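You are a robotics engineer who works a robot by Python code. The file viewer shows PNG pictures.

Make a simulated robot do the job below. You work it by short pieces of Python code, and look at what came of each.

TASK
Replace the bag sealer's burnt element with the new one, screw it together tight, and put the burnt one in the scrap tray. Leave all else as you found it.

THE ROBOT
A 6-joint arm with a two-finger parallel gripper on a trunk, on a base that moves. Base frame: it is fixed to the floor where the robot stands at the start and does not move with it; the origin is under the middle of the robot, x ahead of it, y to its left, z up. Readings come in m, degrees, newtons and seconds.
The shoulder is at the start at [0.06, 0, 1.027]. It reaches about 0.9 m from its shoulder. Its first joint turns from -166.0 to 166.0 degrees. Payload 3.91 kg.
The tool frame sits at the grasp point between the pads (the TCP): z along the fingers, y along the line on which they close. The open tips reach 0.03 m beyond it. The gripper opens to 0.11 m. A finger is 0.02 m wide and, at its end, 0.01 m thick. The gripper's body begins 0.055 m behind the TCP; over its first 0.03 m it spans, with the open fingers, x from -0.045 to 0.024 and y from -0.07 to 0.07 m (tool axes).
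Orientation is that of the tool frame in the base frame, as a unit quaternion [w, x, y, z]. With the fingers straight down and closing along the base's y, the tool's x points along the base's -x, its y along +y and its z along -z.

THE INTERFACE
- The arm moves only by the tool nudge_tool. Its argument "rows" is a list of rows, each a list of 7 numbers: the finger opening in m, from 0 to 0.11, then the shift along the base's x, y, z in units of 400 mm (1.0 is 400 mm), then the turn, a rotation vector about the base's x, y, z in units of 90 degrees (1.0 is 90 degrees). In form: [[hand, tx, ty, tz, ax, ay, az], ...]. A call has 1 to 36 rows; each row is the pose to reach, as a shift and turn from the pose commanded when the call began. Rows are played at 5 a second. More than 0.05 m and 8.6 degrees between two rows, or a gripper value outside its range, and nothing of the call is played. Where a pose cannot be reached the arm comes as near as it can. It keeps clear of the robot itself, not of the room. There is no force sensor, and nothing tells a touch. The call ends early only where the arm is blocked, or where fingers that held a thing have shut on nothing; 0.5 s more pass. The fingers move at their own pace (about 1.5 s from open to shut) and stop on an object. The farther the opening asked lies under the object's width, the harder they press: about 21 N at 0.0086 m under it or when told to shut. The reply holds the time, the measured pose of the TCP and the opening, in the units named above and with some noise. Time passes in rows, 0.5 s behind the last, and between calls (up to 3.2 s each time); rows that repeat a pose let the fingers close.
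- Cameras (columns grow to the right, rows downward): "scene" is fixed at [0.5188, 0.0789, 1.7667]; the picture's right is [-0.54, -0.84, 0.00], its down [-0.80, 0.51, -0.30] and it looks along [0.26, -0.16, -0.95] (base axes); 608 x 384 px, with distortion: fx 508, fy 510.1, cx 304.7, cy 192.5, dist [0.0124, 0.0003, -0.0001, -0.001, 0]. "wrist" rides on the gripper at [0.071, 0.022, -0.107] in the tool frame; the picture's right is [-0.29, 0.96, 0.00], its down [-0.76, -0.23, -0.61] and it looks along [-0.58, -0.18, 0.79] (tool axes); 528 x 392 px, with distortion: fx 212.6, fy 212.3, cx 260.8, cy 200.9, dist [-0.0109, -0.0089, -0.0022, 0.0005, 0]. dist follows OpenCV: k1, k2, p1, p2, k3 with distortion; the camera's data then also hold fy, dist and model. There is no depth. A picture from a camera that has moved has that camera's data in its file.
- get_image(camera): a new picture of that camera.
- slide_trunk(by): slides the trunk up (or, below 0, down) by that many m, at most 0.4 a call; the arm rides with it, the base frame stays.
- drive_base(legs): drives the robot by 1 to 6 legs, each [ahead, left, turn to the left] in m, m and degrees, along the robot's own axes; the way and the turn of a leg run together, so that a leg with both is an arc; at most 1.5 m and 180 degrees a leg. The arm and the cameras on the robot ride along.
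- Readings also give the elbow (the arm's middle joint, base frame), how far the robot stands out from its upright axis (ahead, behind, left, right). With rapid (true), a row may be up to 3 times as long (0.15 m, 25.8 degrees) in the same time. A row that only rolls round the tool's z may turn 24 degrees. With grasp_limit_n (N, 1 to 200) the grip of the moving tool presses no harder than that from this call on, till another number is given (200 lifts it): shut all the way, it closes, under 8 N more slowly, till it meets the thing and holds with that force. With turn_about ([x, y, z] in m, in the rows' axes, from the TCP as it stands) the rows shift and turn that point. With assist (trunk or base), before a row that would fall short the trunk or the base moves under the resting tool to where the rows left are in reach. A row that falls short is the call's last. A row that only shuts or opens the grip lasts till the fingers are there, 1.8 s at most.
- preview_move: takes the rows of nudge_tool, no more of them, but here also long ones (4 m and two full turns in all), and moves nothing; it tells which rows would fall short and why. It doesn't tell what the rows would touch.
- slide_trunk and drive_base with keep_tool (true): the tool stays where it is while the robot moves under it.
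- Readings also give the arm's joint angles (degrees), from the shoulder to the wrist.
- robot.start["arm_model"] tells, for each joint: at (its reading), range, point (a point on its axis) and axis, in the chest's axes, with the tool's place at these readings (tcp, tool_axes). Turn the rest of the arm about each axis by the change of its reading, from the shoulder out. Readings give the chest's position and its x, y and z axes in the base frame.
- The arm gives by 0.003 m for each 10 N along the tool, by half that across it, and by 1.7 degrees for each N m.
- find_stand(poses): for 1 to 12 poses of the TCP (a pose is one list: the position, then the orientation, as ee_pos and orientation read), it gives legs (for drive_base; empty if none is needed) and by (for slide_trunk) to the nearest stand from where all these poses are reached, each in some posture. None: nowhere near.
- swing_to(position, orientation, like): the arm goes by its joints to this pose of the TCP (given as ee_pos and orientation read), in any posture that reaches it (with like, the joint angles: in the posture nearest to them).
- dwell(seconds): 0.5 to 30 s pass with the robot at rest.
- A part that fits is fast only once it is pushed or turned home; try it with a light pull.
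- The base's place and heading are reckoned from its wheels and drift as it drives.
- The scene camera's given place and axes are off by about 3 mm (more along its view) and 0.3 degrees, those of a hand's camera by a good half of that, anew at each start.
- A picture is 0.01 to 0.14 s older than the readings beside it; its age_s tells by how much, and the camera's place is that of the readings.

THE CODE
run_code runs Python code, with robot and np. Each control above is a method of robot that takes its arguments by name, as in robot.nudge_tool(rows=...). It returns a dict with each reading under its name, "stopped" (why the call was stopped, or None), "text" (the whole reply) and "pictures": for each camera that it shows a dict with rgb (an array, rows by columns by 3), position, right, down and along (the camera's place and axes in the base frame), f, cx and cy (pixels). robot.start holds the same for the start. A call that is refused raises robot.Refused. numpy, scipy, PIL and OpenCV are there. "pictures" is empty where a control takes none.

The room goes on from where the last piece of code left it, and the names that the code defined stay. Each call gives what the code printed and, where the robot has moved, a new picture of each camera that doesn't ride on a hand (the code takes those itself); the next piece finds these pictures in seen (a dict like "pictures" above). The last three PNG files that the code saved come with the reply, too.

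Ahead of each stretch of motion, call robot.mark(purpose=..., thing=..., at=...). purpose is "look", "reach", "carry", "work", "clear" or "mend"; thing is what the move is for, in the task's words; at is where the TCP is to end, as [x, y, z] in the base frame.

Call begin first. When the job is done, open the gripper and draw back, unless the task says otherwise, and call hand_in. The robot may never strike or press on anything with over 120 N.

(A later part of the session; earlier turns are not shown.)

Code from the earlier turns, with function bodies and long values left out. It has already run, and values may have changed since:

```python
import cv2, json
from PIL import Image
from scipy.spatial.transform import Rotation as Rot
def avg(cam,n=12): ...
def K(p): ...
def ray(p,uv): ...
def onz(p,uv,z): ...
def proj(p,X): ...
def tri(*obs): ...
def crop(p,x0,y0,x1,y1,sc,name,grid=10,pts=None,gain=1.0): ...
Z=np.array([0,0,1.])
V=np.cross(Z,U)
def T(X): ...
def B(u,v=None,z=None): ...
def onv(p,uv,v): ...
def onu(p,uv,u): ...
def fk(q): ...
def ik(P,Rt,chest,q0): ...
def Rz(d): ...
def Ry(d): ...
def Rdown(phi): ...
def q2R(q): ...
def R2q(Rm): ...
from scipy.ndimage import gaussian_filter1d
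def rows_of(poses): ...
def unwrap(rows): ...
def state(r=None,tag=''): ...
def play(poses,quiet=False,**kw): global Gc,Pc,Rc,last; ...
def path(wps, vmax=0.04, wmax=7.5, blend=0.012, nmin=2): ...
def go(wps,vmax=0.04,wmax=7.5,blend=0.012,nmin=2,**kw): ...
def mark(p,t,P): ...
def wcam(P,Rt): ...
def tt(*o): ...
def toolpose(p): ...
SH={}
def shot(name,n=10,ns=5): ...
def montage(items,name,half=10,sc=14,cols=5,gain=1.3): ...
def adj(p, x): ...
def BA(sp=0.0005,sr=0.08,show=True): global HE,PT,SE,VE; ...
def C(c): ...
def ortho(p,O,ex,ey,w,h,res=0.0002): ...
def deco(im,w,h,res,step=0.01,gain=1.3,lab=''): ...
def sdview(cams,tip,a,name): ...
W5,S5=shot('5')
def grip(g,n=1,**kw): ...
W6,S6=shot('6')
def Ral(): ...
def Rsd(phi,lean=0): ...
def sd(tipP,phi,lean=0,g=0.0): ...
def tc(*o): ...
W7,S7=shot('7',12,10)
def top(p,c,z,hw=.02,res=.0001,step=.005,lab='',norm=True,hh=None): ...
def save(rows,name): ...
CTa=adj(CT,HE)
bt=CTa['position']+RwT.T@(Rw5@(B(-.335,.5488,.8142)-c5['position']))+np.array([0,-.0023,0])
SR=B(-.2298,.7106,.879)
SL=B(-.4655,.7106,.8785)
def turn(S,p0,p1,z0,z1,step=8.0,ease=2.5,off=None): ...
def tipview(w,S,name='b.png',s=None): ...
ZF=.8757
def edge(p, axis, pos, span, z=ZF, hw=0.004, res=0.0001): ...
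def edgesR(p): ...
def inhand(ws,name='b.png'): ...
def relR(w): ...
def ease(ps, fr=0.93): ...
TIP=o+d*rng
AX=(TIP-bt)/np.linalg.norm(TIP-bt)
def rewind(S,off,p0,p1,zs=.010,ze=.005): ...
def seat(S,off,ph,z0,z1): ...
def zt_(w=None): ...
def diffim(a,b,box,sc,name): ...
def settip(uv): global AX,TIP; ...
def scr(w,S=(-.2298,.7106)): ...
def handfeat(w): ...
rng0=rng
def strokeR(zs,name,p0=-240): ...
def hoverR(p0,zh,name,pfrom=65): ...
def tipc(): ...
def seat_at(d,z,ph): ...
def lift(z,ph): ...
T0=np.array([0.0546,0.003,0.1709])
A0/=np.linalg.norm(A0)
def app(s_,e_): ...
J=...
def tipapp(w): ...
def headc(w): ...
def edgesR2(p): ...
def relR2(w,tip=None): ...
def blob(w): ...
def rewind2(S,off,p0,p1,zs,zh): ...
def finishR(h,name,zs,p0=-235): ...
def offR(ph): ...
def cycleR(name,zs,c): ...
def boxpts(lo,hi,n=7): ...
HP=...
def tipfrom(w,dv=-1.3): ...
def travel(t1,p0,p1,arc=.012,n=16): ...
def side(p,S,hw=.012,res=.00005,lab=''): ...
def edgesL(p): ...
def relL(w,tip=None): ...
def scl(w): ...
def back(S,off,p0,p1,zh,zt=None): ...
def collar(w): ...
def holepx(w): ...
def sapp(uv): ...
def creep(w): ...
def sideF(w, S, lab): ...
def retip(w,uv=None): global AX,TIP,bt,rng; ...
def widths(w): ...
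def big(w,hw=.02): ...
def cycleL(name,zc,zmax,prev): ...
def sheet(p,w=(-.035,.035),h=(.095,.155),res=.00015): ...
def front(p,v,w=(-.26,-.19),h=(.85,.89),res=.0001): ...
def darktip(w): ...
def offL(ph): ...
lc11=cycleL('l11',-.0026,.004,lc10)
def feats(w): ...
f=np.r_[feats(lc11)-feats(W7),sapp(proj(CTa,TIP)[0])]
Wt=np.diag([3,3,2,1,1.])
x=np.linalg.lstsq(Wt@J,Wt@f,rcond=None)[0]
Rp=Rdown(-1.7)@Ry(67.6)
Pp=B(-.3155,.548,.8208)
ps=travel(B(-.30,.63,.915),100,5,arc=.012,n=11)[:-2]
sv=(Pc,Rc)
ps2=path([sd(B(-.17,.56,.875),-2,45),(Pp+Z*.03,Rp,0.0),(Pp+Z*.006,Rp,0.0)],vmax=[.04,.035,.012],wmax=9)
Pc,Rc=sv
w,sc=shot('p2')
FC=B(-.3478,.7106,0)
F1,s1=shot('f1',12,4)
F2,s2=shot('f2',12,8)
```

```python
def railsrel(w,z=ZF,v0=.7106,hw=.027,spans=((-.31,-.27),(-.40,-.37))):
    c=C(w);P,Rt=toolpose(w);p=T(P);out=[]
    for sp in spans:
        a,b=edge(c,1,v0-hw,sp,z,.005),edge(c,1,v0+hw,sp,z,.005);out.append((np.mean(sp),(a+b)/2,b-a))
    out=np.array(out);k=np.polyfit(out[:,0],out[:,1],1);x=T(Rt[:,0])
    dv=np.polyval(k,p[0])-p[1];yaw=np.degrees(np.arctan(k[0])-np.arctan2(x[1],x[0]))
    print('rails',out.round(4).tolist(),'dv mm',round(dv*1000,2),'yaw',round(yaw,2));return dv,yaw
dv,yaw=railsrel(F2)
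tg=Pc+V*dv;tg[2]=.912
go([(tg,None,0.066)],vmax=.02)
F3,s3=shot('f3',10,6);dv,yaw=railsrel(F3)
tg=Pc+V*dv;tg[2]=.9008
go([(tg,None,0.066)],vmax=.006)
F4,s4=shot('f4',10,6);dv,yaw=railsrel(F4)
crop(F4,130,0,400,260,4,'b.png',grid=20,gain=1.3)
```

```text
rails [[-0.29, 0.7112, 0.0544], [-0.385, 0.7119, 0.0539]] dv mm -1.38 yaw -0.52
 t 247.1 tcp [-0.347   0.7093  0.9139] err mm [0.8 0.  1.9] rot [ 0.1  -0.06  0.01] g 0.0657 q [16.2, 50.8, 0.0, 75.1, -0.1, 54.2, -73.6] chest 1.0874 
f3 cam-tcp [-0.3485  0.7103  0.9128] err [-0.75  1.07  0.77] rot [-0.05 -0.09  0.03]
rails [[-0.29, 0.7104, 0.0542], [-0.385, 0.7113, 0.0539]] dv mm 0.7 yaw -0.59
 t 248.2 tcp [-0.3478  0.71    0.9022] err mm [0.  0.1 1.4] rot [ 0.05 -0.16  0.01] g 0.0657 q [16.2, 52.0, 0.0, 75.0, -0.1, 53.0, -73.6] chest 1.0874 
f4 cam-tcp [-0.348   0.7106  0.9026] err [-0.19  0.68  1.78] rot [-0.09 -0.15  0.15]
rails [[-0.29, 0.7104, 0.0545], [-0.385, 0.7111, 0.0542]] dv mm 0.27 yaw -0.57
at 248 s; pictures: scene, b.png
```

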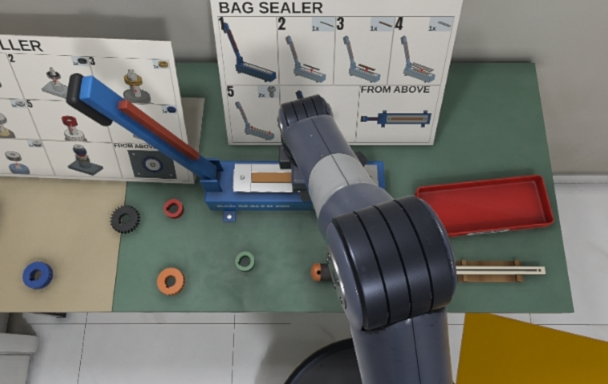

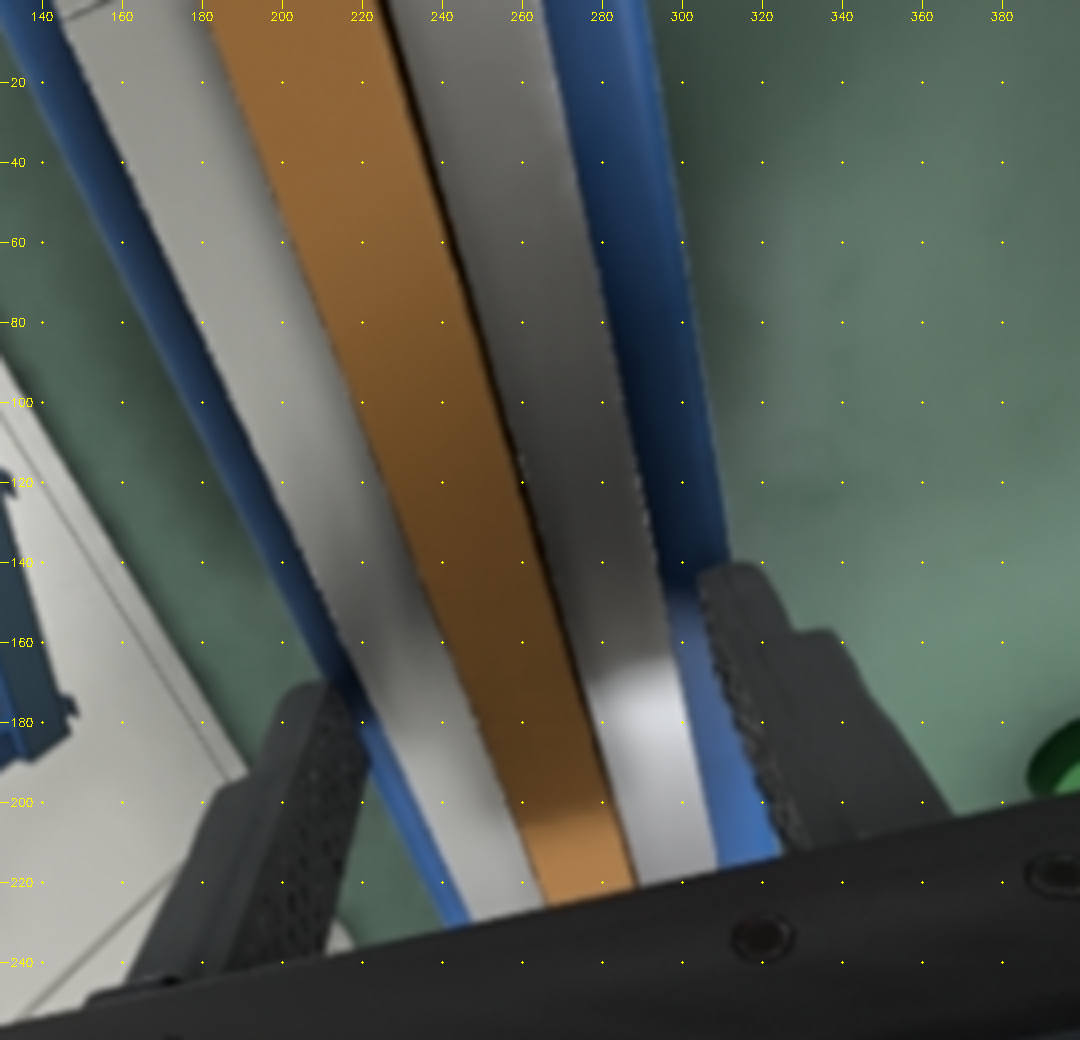

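```python
play([(Pc-Z*.001,Rdown(-.4),0.06),(Pc-Z*.001,Rdown(-.4),0.0)])
F5,s5=shot('f5',10,8);railsrel(F5);PF,RF=Pc.copy(),Rc.copy()
mark('carry','clamp frame',Pc+Z*.03)
play(ease(path([(Pc+Z*.006,None,0.0)],vmax=.003)))
F6,s6=shot('f6',10,8);railsrel(F6,ZF+.005)
crop(F5,130,0,400,260,3,'a.png',grid=20,gain=1.3);crop(F6,130,0,400,260,3,'b.png',grid=20,gain=1.3)
save([[top(C(c),(-.44,.7106),ZF,.06,.0002,step=.01,hh=.04) for c in (s5,s6)]],'c.png')
```

```text
t 249.2 tcp [-0.3476  0.7104  0.9012] err mm [0.2 0.5 1.4] rot [-0.17 -0.3   0.  ] g 0.0538 q [16.1, 52.1, 0.0, 75.0, -0.2, 53.0, -73.1] chest 1.0874 
f5 cam-tcp [-0.3484  0.71    0.9   ] err [-0.56  0.09  0.23] rot [-0.14 -0.18  0.07]
rails [[-0.29, 0.7097, 0.0539], [-0.385, 0.7104, 0.0536]] dv mm 0.12 yaw -0.11
 t 250.4 tcp [-0.3479  0.7107  0.9055] err mm [-0.1  0.8 -0.3] rot [-0.28 -0.5   0.16] g 0.0538 q [16.0, 51.7, 0.0, 74.9, -0.6, 53.7, -72.9] chest 1.0874 
f6 cam-tcp [-0.3475  0.7104  0.9064] err [0.3  0.44 0.61] rot [-0.16 -0.68  0.23]
rails [[-0.29, 0.7106, 0.0549], [-0.385, 0.7108, 0.054]] dv mm 0.33 yaw 0.05
at 250 s; pictures: scene, a.png, b.png, c.png
```

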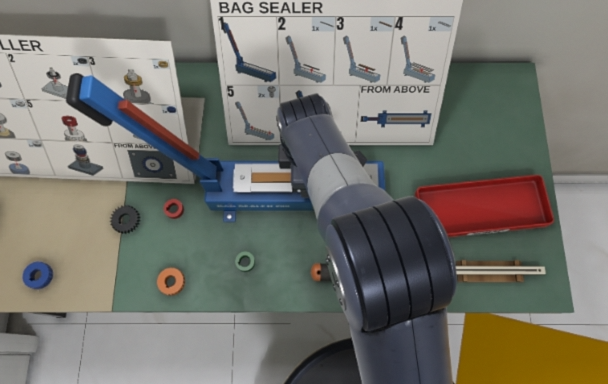

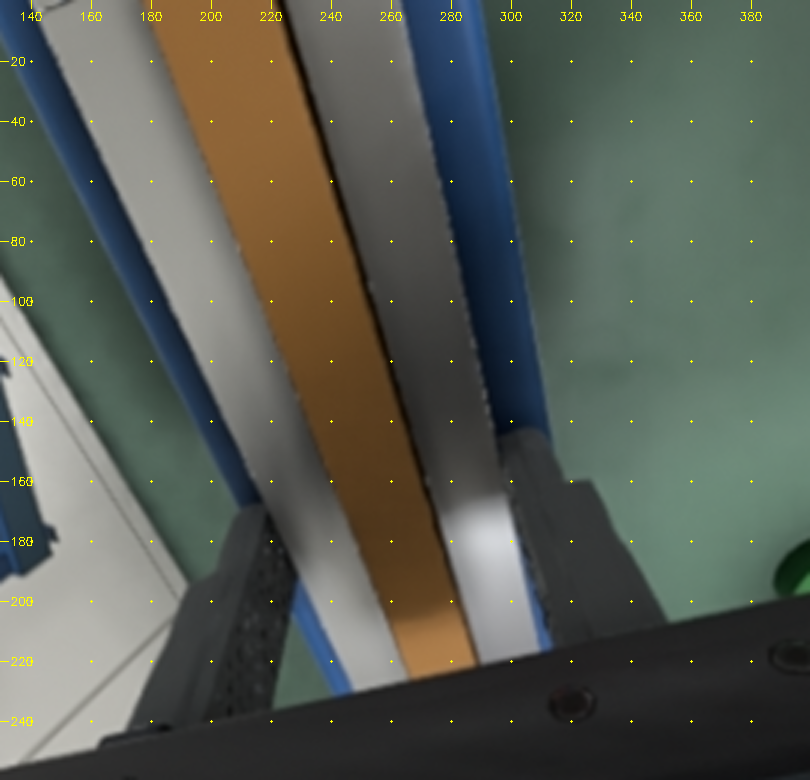

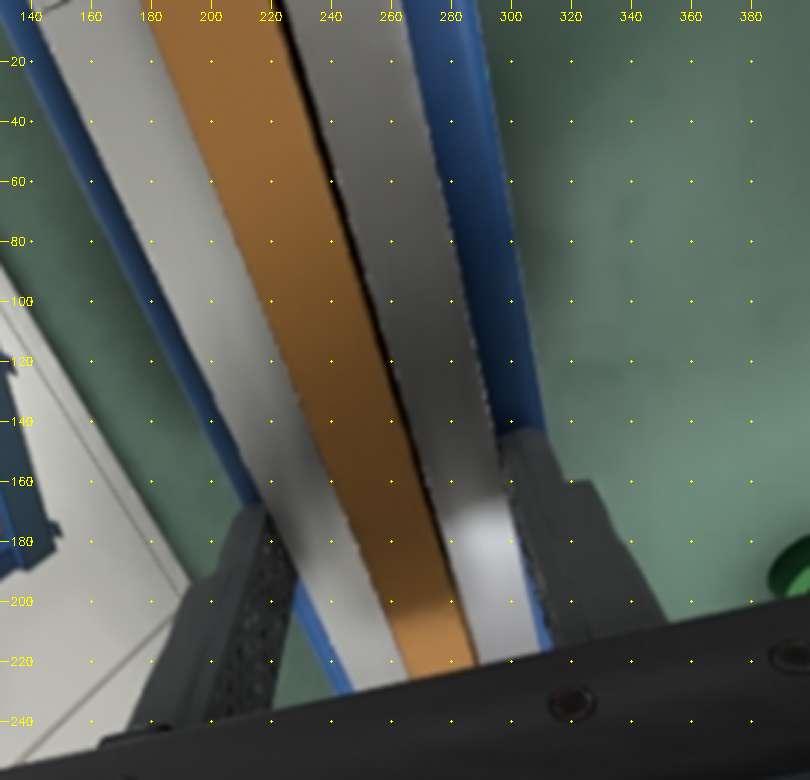

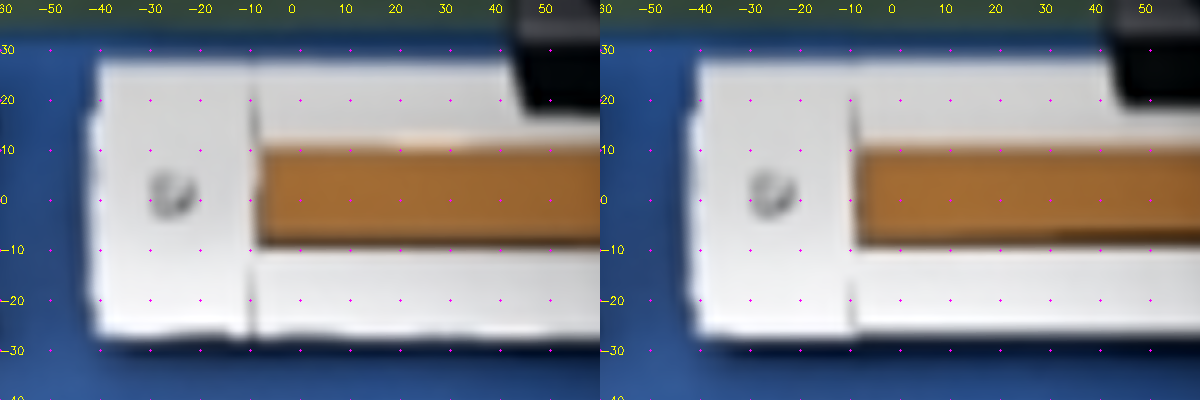

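```python
def diff2(a,b,box,sc,name):
    x0,y0,x1,y1=box;A=a['rgb'][y0:y1,x0:x1];Bb=b['rgb'][y0:y1,x0:x1]
    d=np.clip(128+3*(Bb*A.mean()/Bb.mean()-A),0,255)
    Image.fromarray(cv2.resize(d.astype(np.uint8),None,fx=sc,fy=sc,interpolation=cv2.INTER_CUBIC)).save(name)
diff2(F5,F6,(0,0,528,270),2.5,'a.png');diffim(s5,s6,(215,140,395,205),6,'b.png')
print(F6['age_s'],s6['age_s'])
for sc in (SH['p2']['s'],s5,s6):
    c=C(sc);print([round(edge(c,1,v,sp),4) for v in(.6838,.7385) for sp in((-.478,-.455),(-.44,-.42),(-.415,-.40))])
```

```text
0.092 0.1
[np.float64(0.6841), np.float64(0.6831), np.float64(0.6831), np.float64(0.7387), np.float64(0.7388), np.float64(0.738)]
[np.float64(0.6836), np.float64(0.6831), np.float64(0.6831), np.float64(0.7387), np.float64(0.738), np.float64(0.7379)]
[np.float64(0.6831), np.float64(0.6841), np.float64(0.6842), np.float64(0.7387), np.float64(0.7389), np.float64(0.739)]
at 250 s; pictures: a.png, b.png
```

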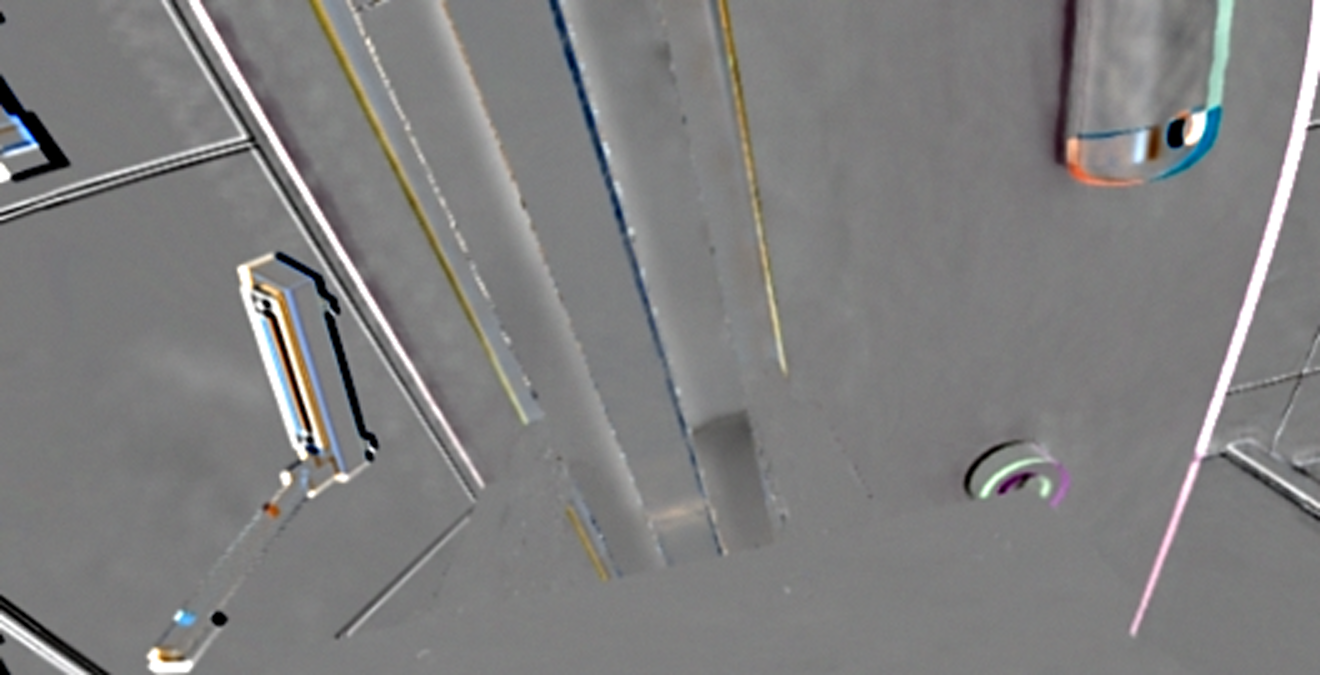

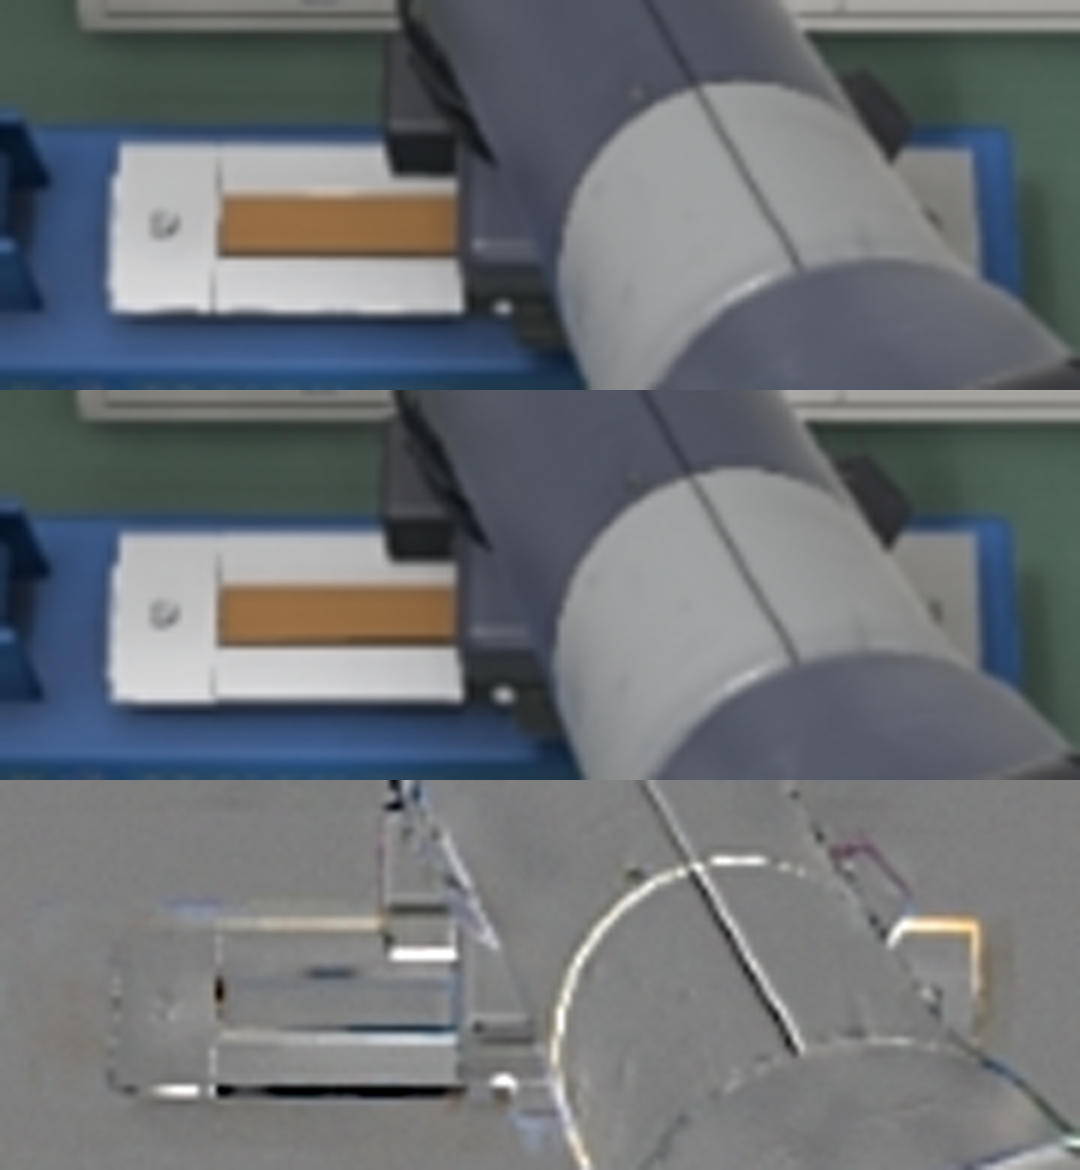

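```python
def inh(w,zt=.0245):
    # frame edges in tool axes, on the plane z=zt: width tells the height
    p=dict(CTa);p['rgb']=w['rgb'];out=[]
    for sp in((.07,.09),(.03,.05),(-.04,-.025)):
        e=[]
        for y in(-.027,.027):
            im=ortho(p,np.array([0,0,zt]),np.array([0,1.,0]),np.array([1.,0,0]),(y-.004,y+.004),sp,.00005).mean(0)
            g=np.linalg.norm(np.gradient(gaussian_filter1d(im,3,axis=0),axis=0),axis=1);i=np.argmax(g);wt=np.clip(g-.5*g[i],0,None);wt[np.abs(np.arange(len(g))-i)>25]=0
            e.append(y-.004+.00005*(wt*np.arange(len(g))).sum()/wt.sum())
        out.append([round(1000*a,2) for a in(e[0],e[1],e[1]-e[0])])
    return np.array(out).tolist()
print(inh(F5));print(inh(F6))
play(ease(path([(Pc+Z*.004,None,0.0)],vmax=.002)))
F7,s7=shot('f7',10,8);print(inh(F7))
diffim(s5,s7,(215,140,395,205),6,'b.png');crop(F7,130,0,400,260,3,'a.png',grid=20,gain=1.3)
c=C(s7);print([round(edge(c,1,v,sp),4) for v in(.6848,.7395) for sp in((-.478,-.455),(-.44,-.42),(-.415,-.40))])
```

```text
[[-27.02, 26.86, 53.88], [-27.13, 26.94, 54.07], [-27.22, 26.54, 53.77]]
[[-27.19, 26.86, 54.06], [-27.23, 26.93, 54.16], [-27.13, 26.57, 53.69]]
 t 251.6 tcp [-0.3477  0.7108  0.9098] err mm [0.1 0.9 0. ] rot [-0.28 -0.5   0.26] g 0.0538 q [16.1, 51.4, 0.0, 74.6, -0.5, 54.3, -73.0] chest 1.0874 
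f7 cam-tcp [-0.348   0.7112  0.9114] err [-0.15  1.26  1.59] rot [-0.18 -0.52  0.09]
[[-28.37, 26.86, 55.23], [-27.88, 27.03, 54.91], [-26.56, 26.6, 53.17]]
[np.float64(0.6849), np.float64(0.6857), np.float64(0.6866), np.float64(0.7394), np.float64(0.7408), np.float64(0.7409)]
at 252 s; pictures: scene, b.png, a.png
```

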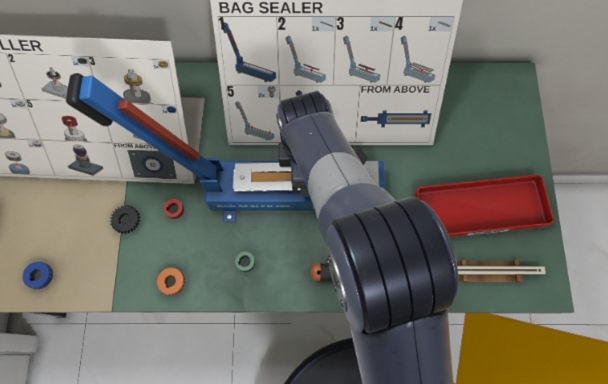

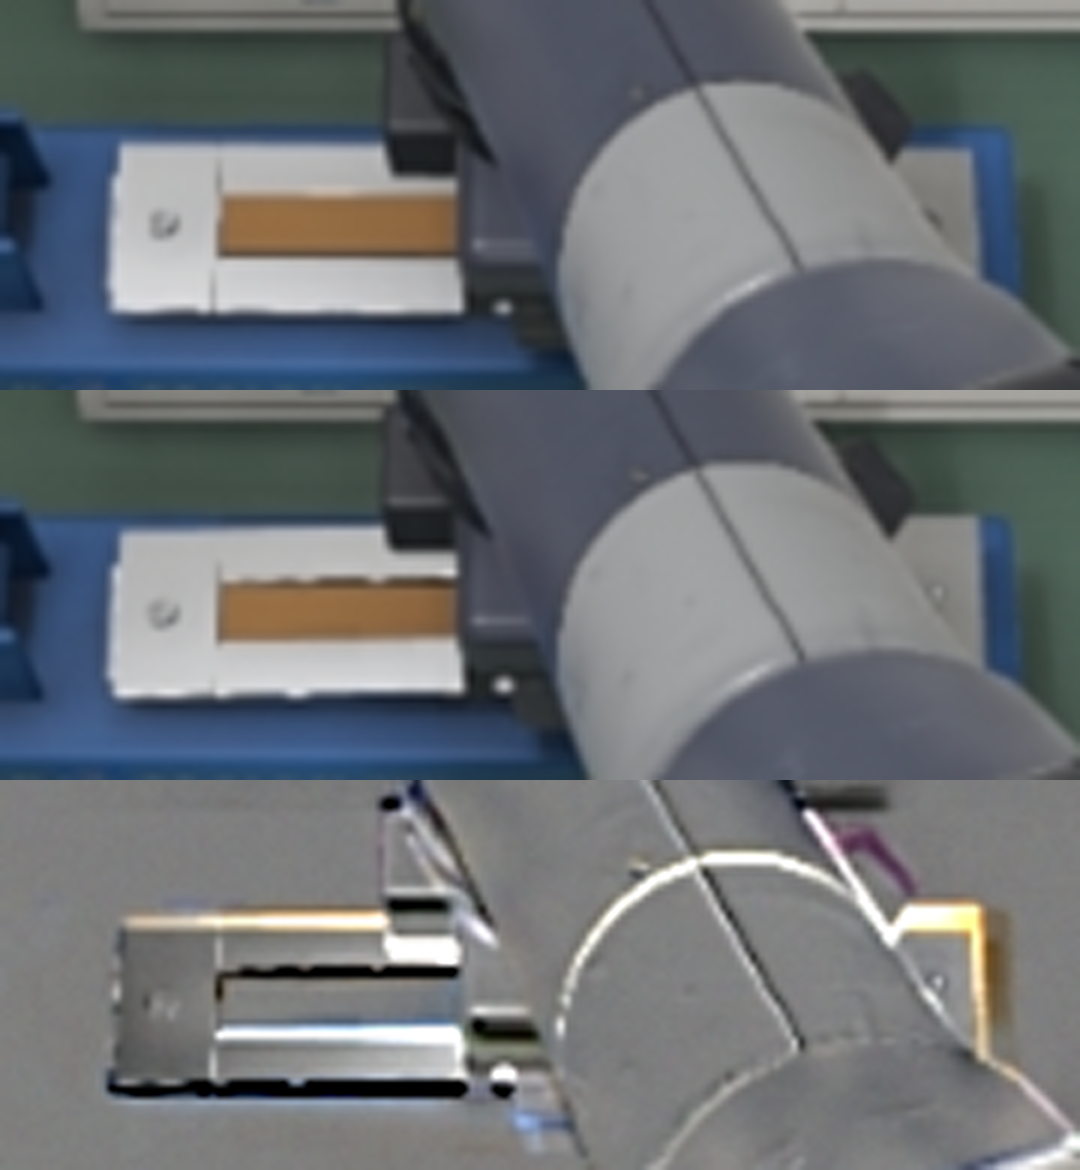

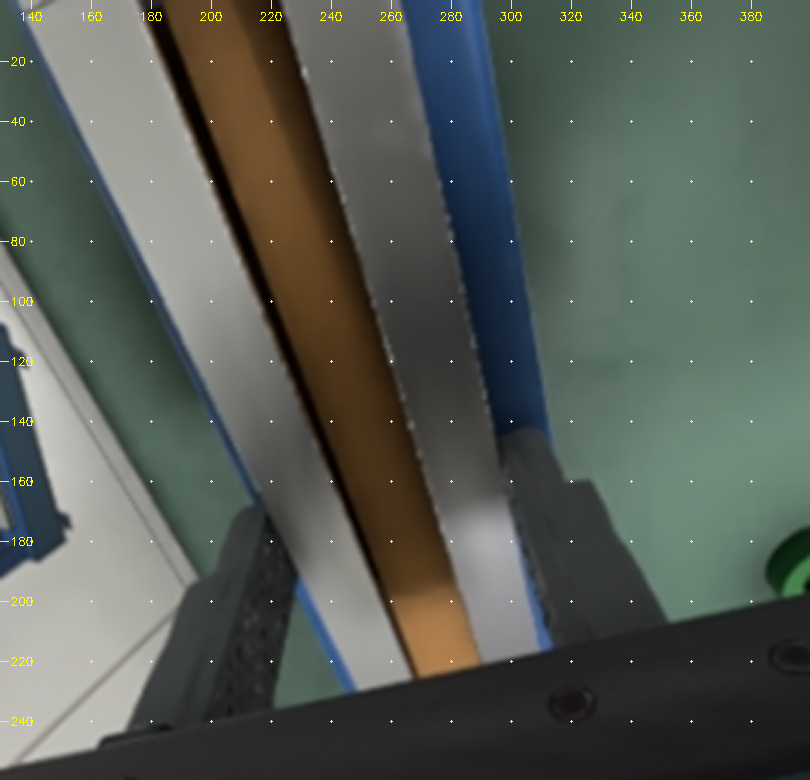

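```python
P0=Pc.copy()
play([(P0+B(du,dv_,dz),Rc,0.0) for du,dv_,dz in((-.0012,0,.0003),(-.0012,-.0008,.0006),(0,-.0012,.0009),(.0008,0,.0012),(0,.0008,.0015),(-.0004,0,.0018),(-.0004,-.0002,.002))])
F8,s8=shot('f8',10,8);print(inh(F8))
diffim(s7,s8,(215,140,395,205),6,'b.png')
c=C(s8);print([round(edge(c,1,v,sp),4) for v in(.6848,.7395) for sp in((-.478,-.455),(-.44,-.42),(-.415,-.40))])
```

```text
t 253.4 tcp [-0.3481  0.7115  0.9123] err mm [0.1 1.8 0.5] rot [-0.18 -0.56  0.  ] g 0.0538 q [16.0, 51.1, 0.0, 74.6, -0.5, 54.5, -72.8] chest 1.0874 
f8 cam-tcp [-0.3463  0.7105  0.9119] err [1.89 0.78 0.05] rot [-0.21 -0.46  0.06]
[[-28.89, 26.83, 55.72], [-27.89, 27.03, 54.93], [-26.32, 26.68, 53.0]]
[np.float64(0.6849), np.float64(0.6858), np.float64(0.6868), np.float64(0.7393), np.float64(0.7408), np.float64(0.7409)]
at 253 s; pictures: scene, b.png
```

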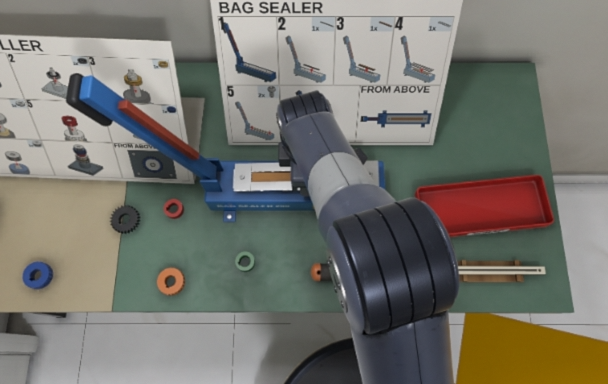

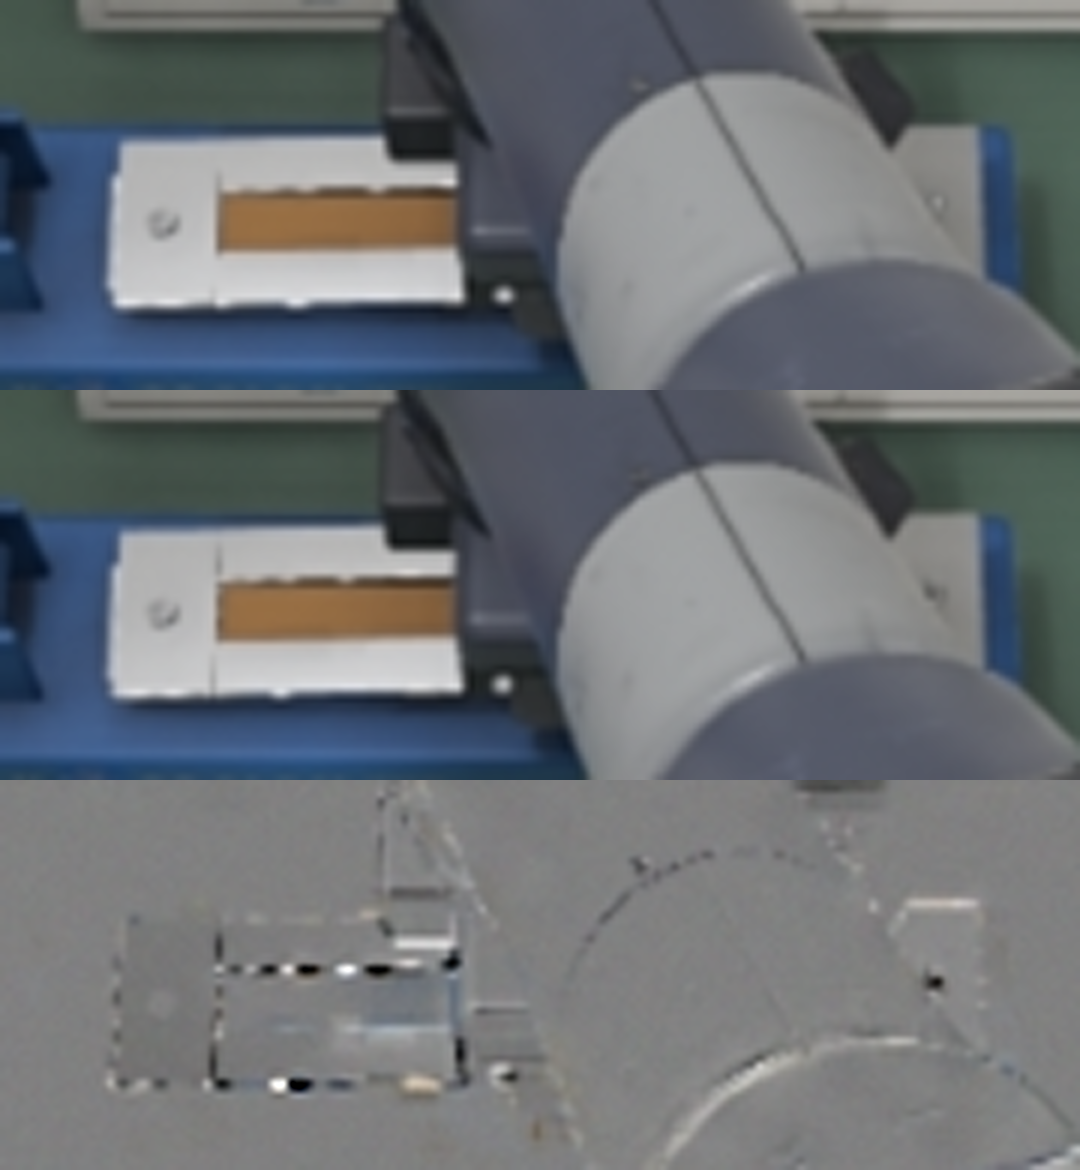

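```python
def about(P,Rm,piv,dR): 
    X=P+Rm@piv;R2=dR@Rm;return X-R2@piv,R2
def RV(d): return Rot.from_rotvec(V*np.radians(d)).as_matrix()
PAD=np.array([0,0,.0265])
P1,R1=about(PF,RF,PAD,RV(2.8))
mark('mend','clamp frame',P1)
play(ease(path([(P1-Z*.0003,R1,0.0)],vmax=.003)))
F9,s9=shot('f9',8,8);print(inh(F9));diffim(s5,s9,(215,140,395,205),5,'b.png')
play([(Pc,Rc,0.07)])
go([(B(-.35,.705,.93),None,0.07),(B(-.37,.60,.925),Rdown(-1)@Ry(38),0.06),(B(-.345,.545,.865),Rdown(0)@Ry(66),0.055)],vmax=[.025,.04,.04])
g1,gs1=shot('g1',10,8)
crop(g1,0,0,400,260,3,'a.png',grid=20)
montage([('tip',gs1,(418.3,273)),('tip',g1,(247,76)),('tip',F1,(301.5,11.5))],'c.png',cols=3)
```

```text
t 255.1 tcp [-0.3454  0.7109  0.901 ] err mm [1.1 1.  1.5] rot [-0.23  0.08  0.16] g 0.0538 q [17.5, 51.8, 0.0, 75.7, 3.6, 51.9, -76.8] chest 1.0874 
f9 cam-tcp [-0.3463  0.7106  0.902 ] err [0.21 0.66 2.57] rot [-0.18  0.09  0.05]
[[-28.65, 26.9, 55.54], [-27.95, 26.97, 54.91], [-26.37, 26.6, 52.97]]
 t 255.7 tcp [-0.3443  0.7111  0.9005] err mm [2.2 1.1 1. ] rot [-0.23  0.08  0.16] g 0.0701 q [17.6, 51.9, 0.0, 75.8, 3.6, 51.8, -76.9] chest 1.0874 
 t 258.7 tcp [-0.3439  0.5432  0.8664] err mm [ 1.1 -1.8  1.4] rot [ 0.29 -0.05 -0.15] g 0.0549 q [-12.3, 67.2, 0.0, 82.6, -40.4, 88.5, -20.6] chest 1.0874 
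g1 cam-tcp [-0.3458  0.5426  0.8671] err [-0.79 -2.41  2.13] rot [ 0.17 -0.09 -0.05]
at 259 s; pictures: scene, b.png, a.png, c.png
```

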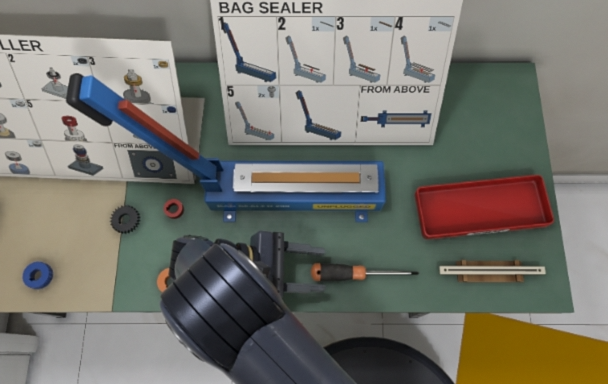

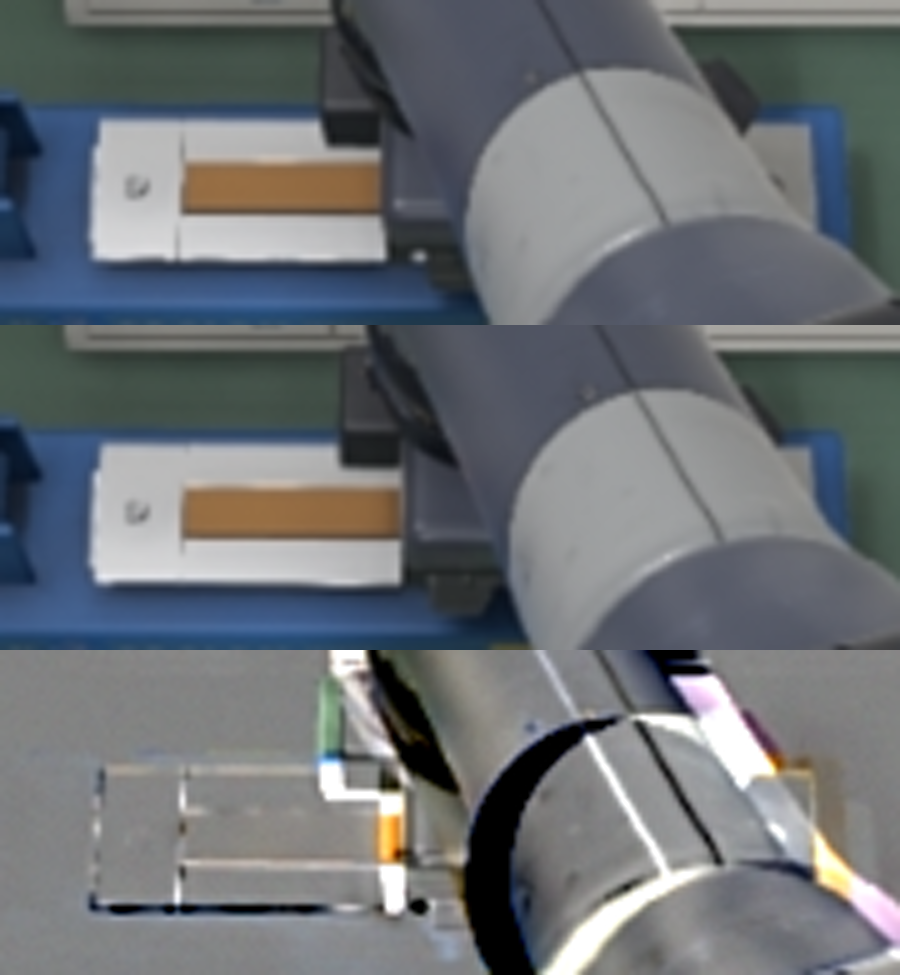

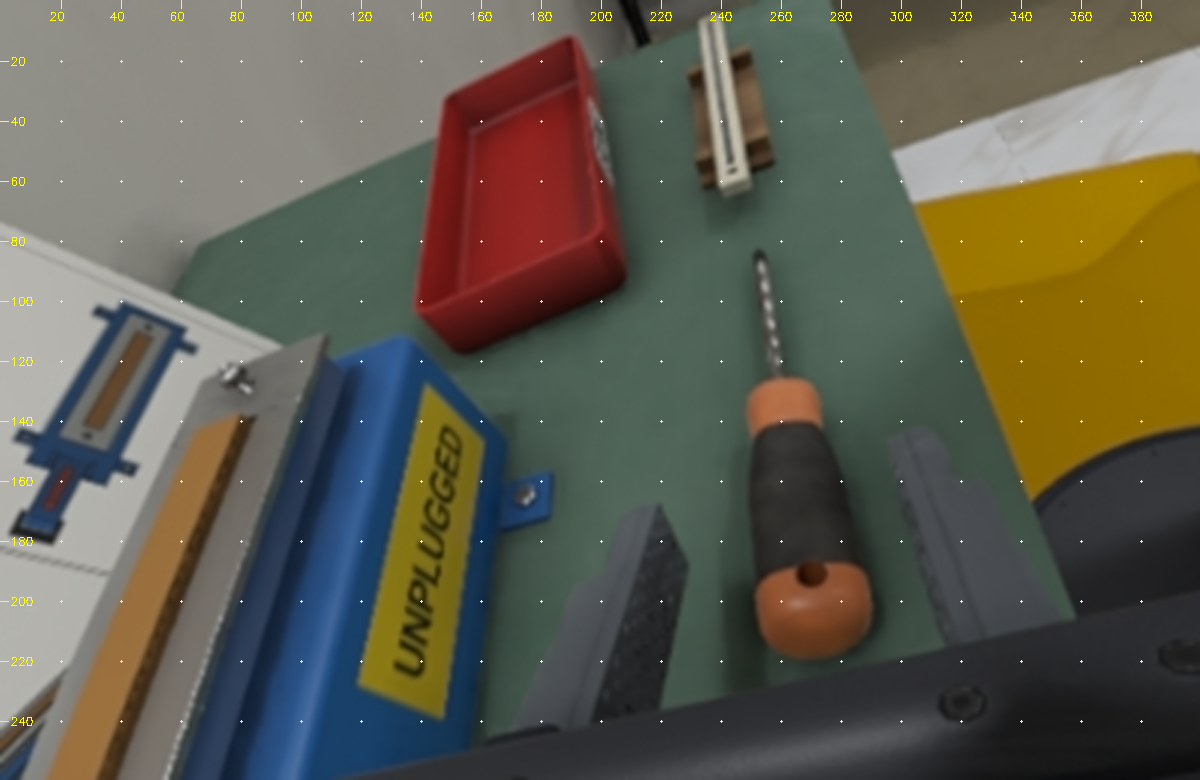

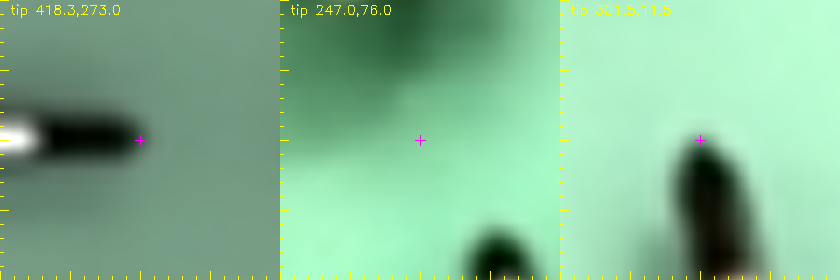

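```python
print(tc((gs1,(418.4,273)),(g1,(252.5,82.6)),(F1,(301.5,11.5))),T(onz(C(gs1),(418.4,273),.8047)))
tip=onz(C(gs1),(418.4,273),.8047);butt=B(T(tip)[0]-.2046,.546,.814);a=(tip-butt)/np.linalg.norm(tip-butt)
sdview([C(g1),C(gs1),C(F1)],tip,a,'b.png')
save([[side(C(g1),SR,lab='R free'),side(C('W4'),SR,lab='R tight')]],'c.png')
save([[top(C(c),(-.348,.7106),ZF,.15,.0002,step=.01,hh=.035)] for c in (SH['p2']['s'],gs1)],'a.png')
```

```text
(array([-0.1335,  0.5457,  0.8033]), [0.0005, 0.0016, 0.002]) [-0.1333  0.5453  0.8047]
at 259 s; pictures: b.png, c.png, a.png
```

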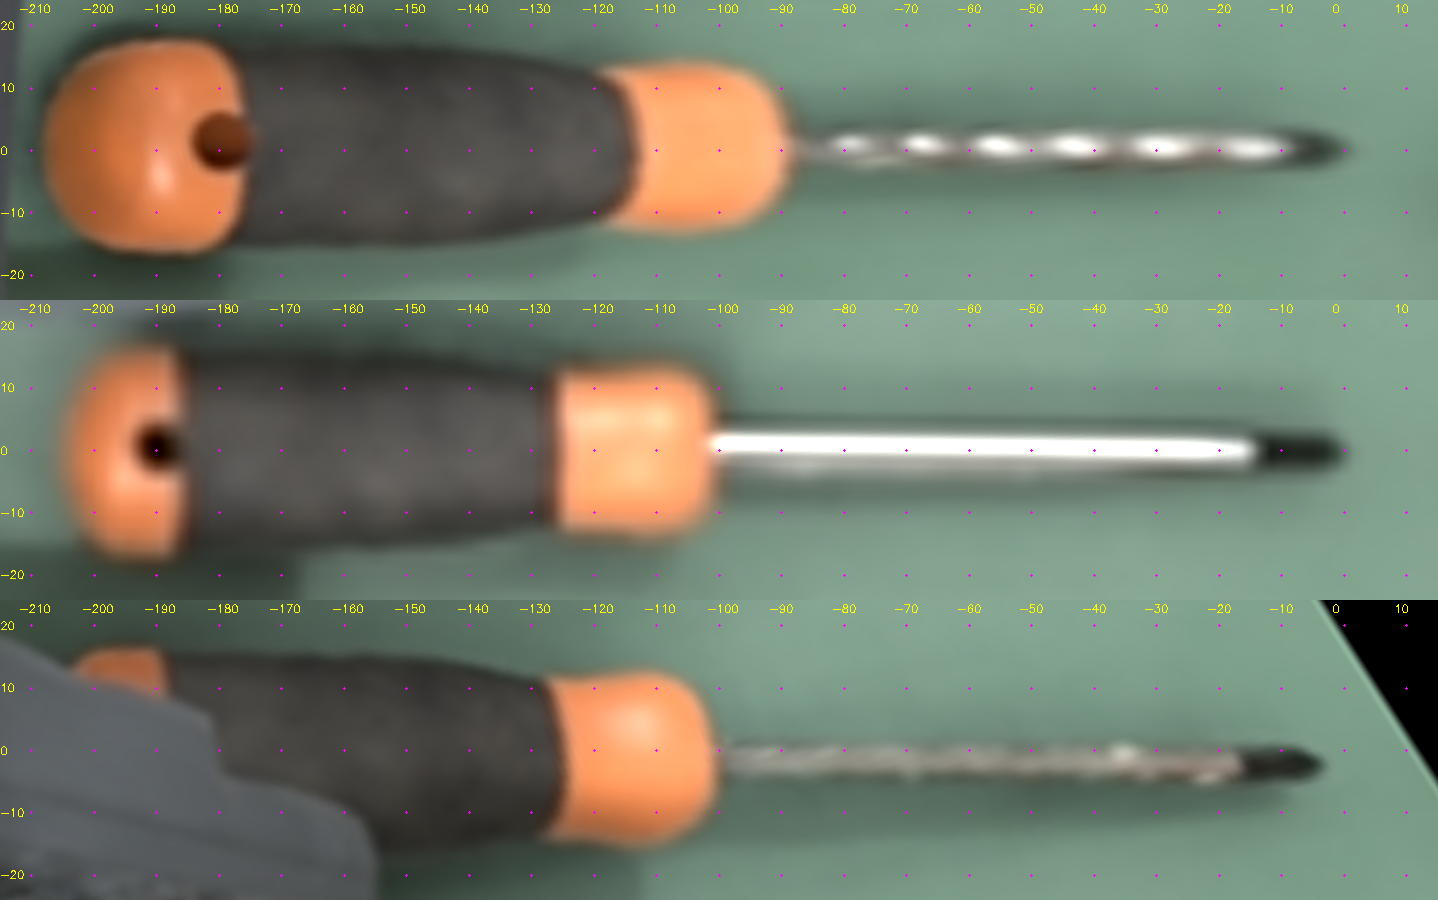

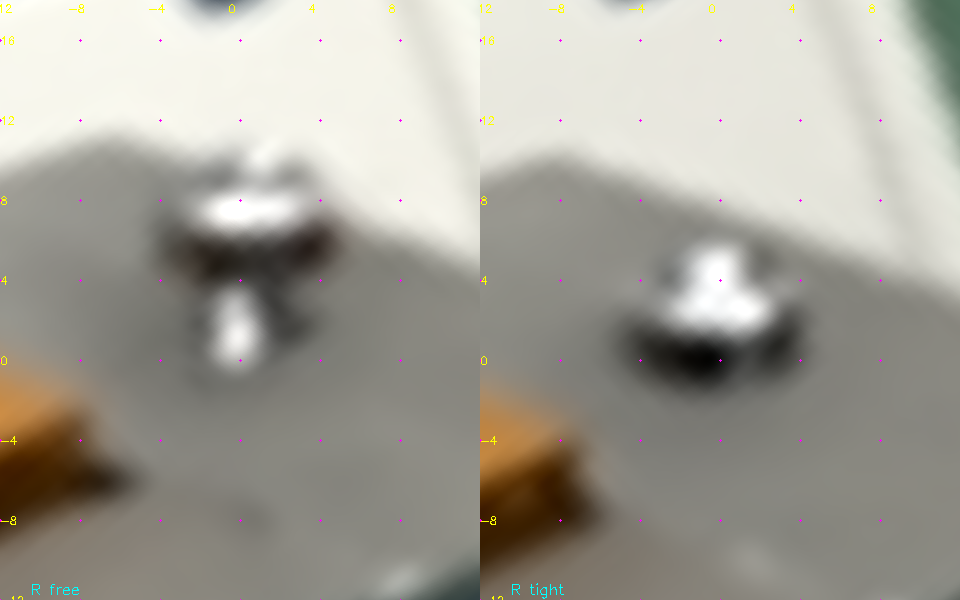

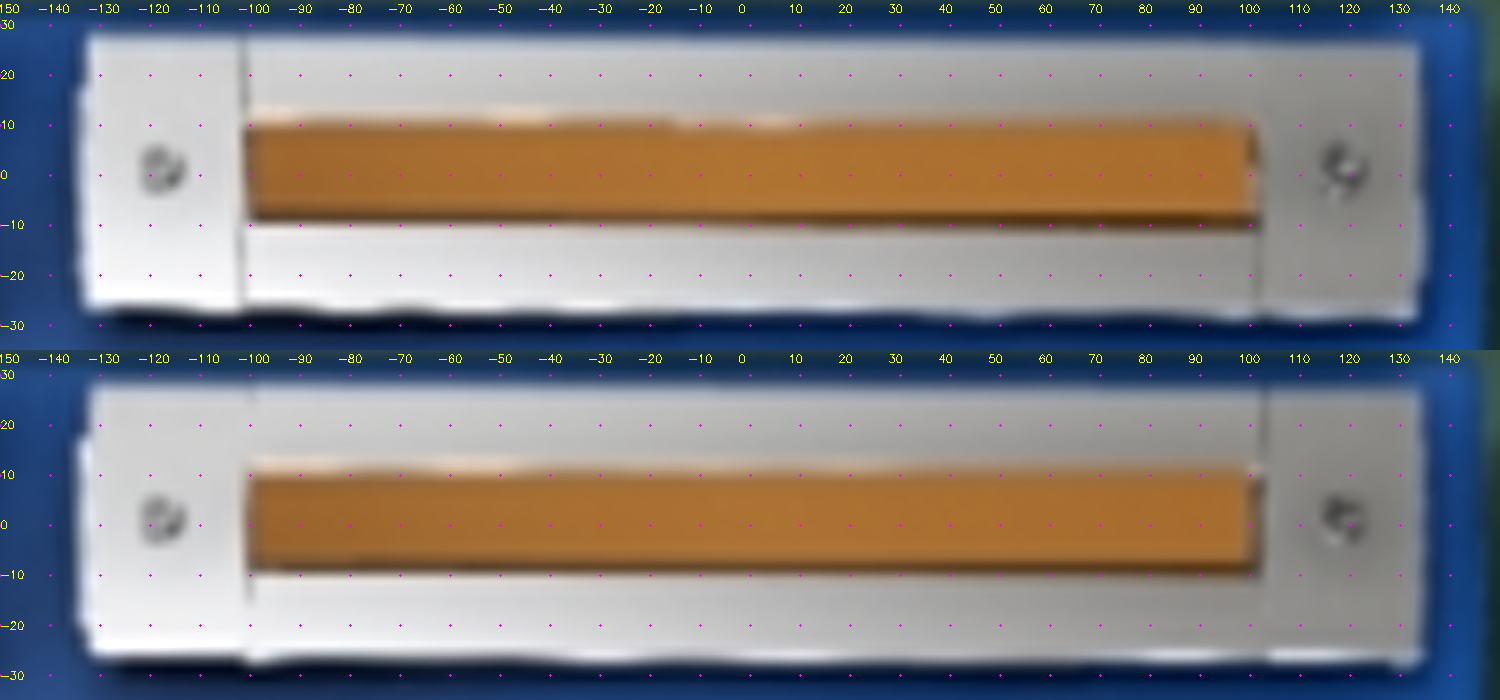

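```python
Rg=Rdown(-.3)@Ry(66.8);Pg=B(-.3095,.5455,.8205)
mark('mend','screwdriver',Pg)
go([(B(-.317,.5457,.835),Rg,0.05),(Pg,Rg,0.05)],vmax=[.025,.008])
g2,_=shot('g2',8,0)
grip(0.0)
g3,gs3=shot('g3',10,8)
def tiprange(ws,sc,uv):
    tp=onz(C(sc),uv,.8047);return [round(np.linalg.norm(tp-C(w)['position']),4) for w in ws]
print(tiprange((g2,g3),gs3,(418.4,273)),tiprange((W5,W6),S6,(420,274.2)),rng0)
print(feats(g3)-feats(W6),holepx(g3))
montage([('tip',gs3,(418.4,273.5)),('tip',g3,(248,63.3)),('tip',W6,(248.6,63.2))],'c.png',cols=3)
cs_=[]
for w in (W6,g3):
    p=dict(CTa);p['rgb']=w['rgb'];cs_.append(p)
sdview(cs_,T0,A0,'a.png')
```

```text
t 260.2 tcp [-0.3104  0.5462  0.8217] err mm [-0.9  0.7  1.2] rot [0.11 0.08 0.11] g 0.0498 q [-9.0, 72.8, 0.0, 83.8, -43.7, 83.1, -17.2] chest 1.0874 
g2 cam-tcp [-0.3105  0.5457  0.8212] err [-0.96  0.19  0.74] rot [0.18 0.13 0.14]
 t 261.0 tcp [-0.3092  0.5457  0.8221] err mm [0.3 0.2 1.6] rot [ 0.16 -0.02  0.21] g 0.0333 q [-9.0, 72.8, 0.0, 83.7, -43.8, 83.2, -17.2] chest 1.0875 
g3 cam-tcp [-0.3097  0.545   0.822 ] err [-0.16 -0.49  1.46] rot [ 0.17 -0.06  0.23]
[np.float64(0.2768), np.float64(0.2766)] [np.float64(0.2774), np.float64(0.277)] 0.2782322496626985
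[-1.7191 -3.3515 -3.382  -3.3766] [263.6584 204.6977]
at 261 s; pictures: scene, c.png, a.png
```

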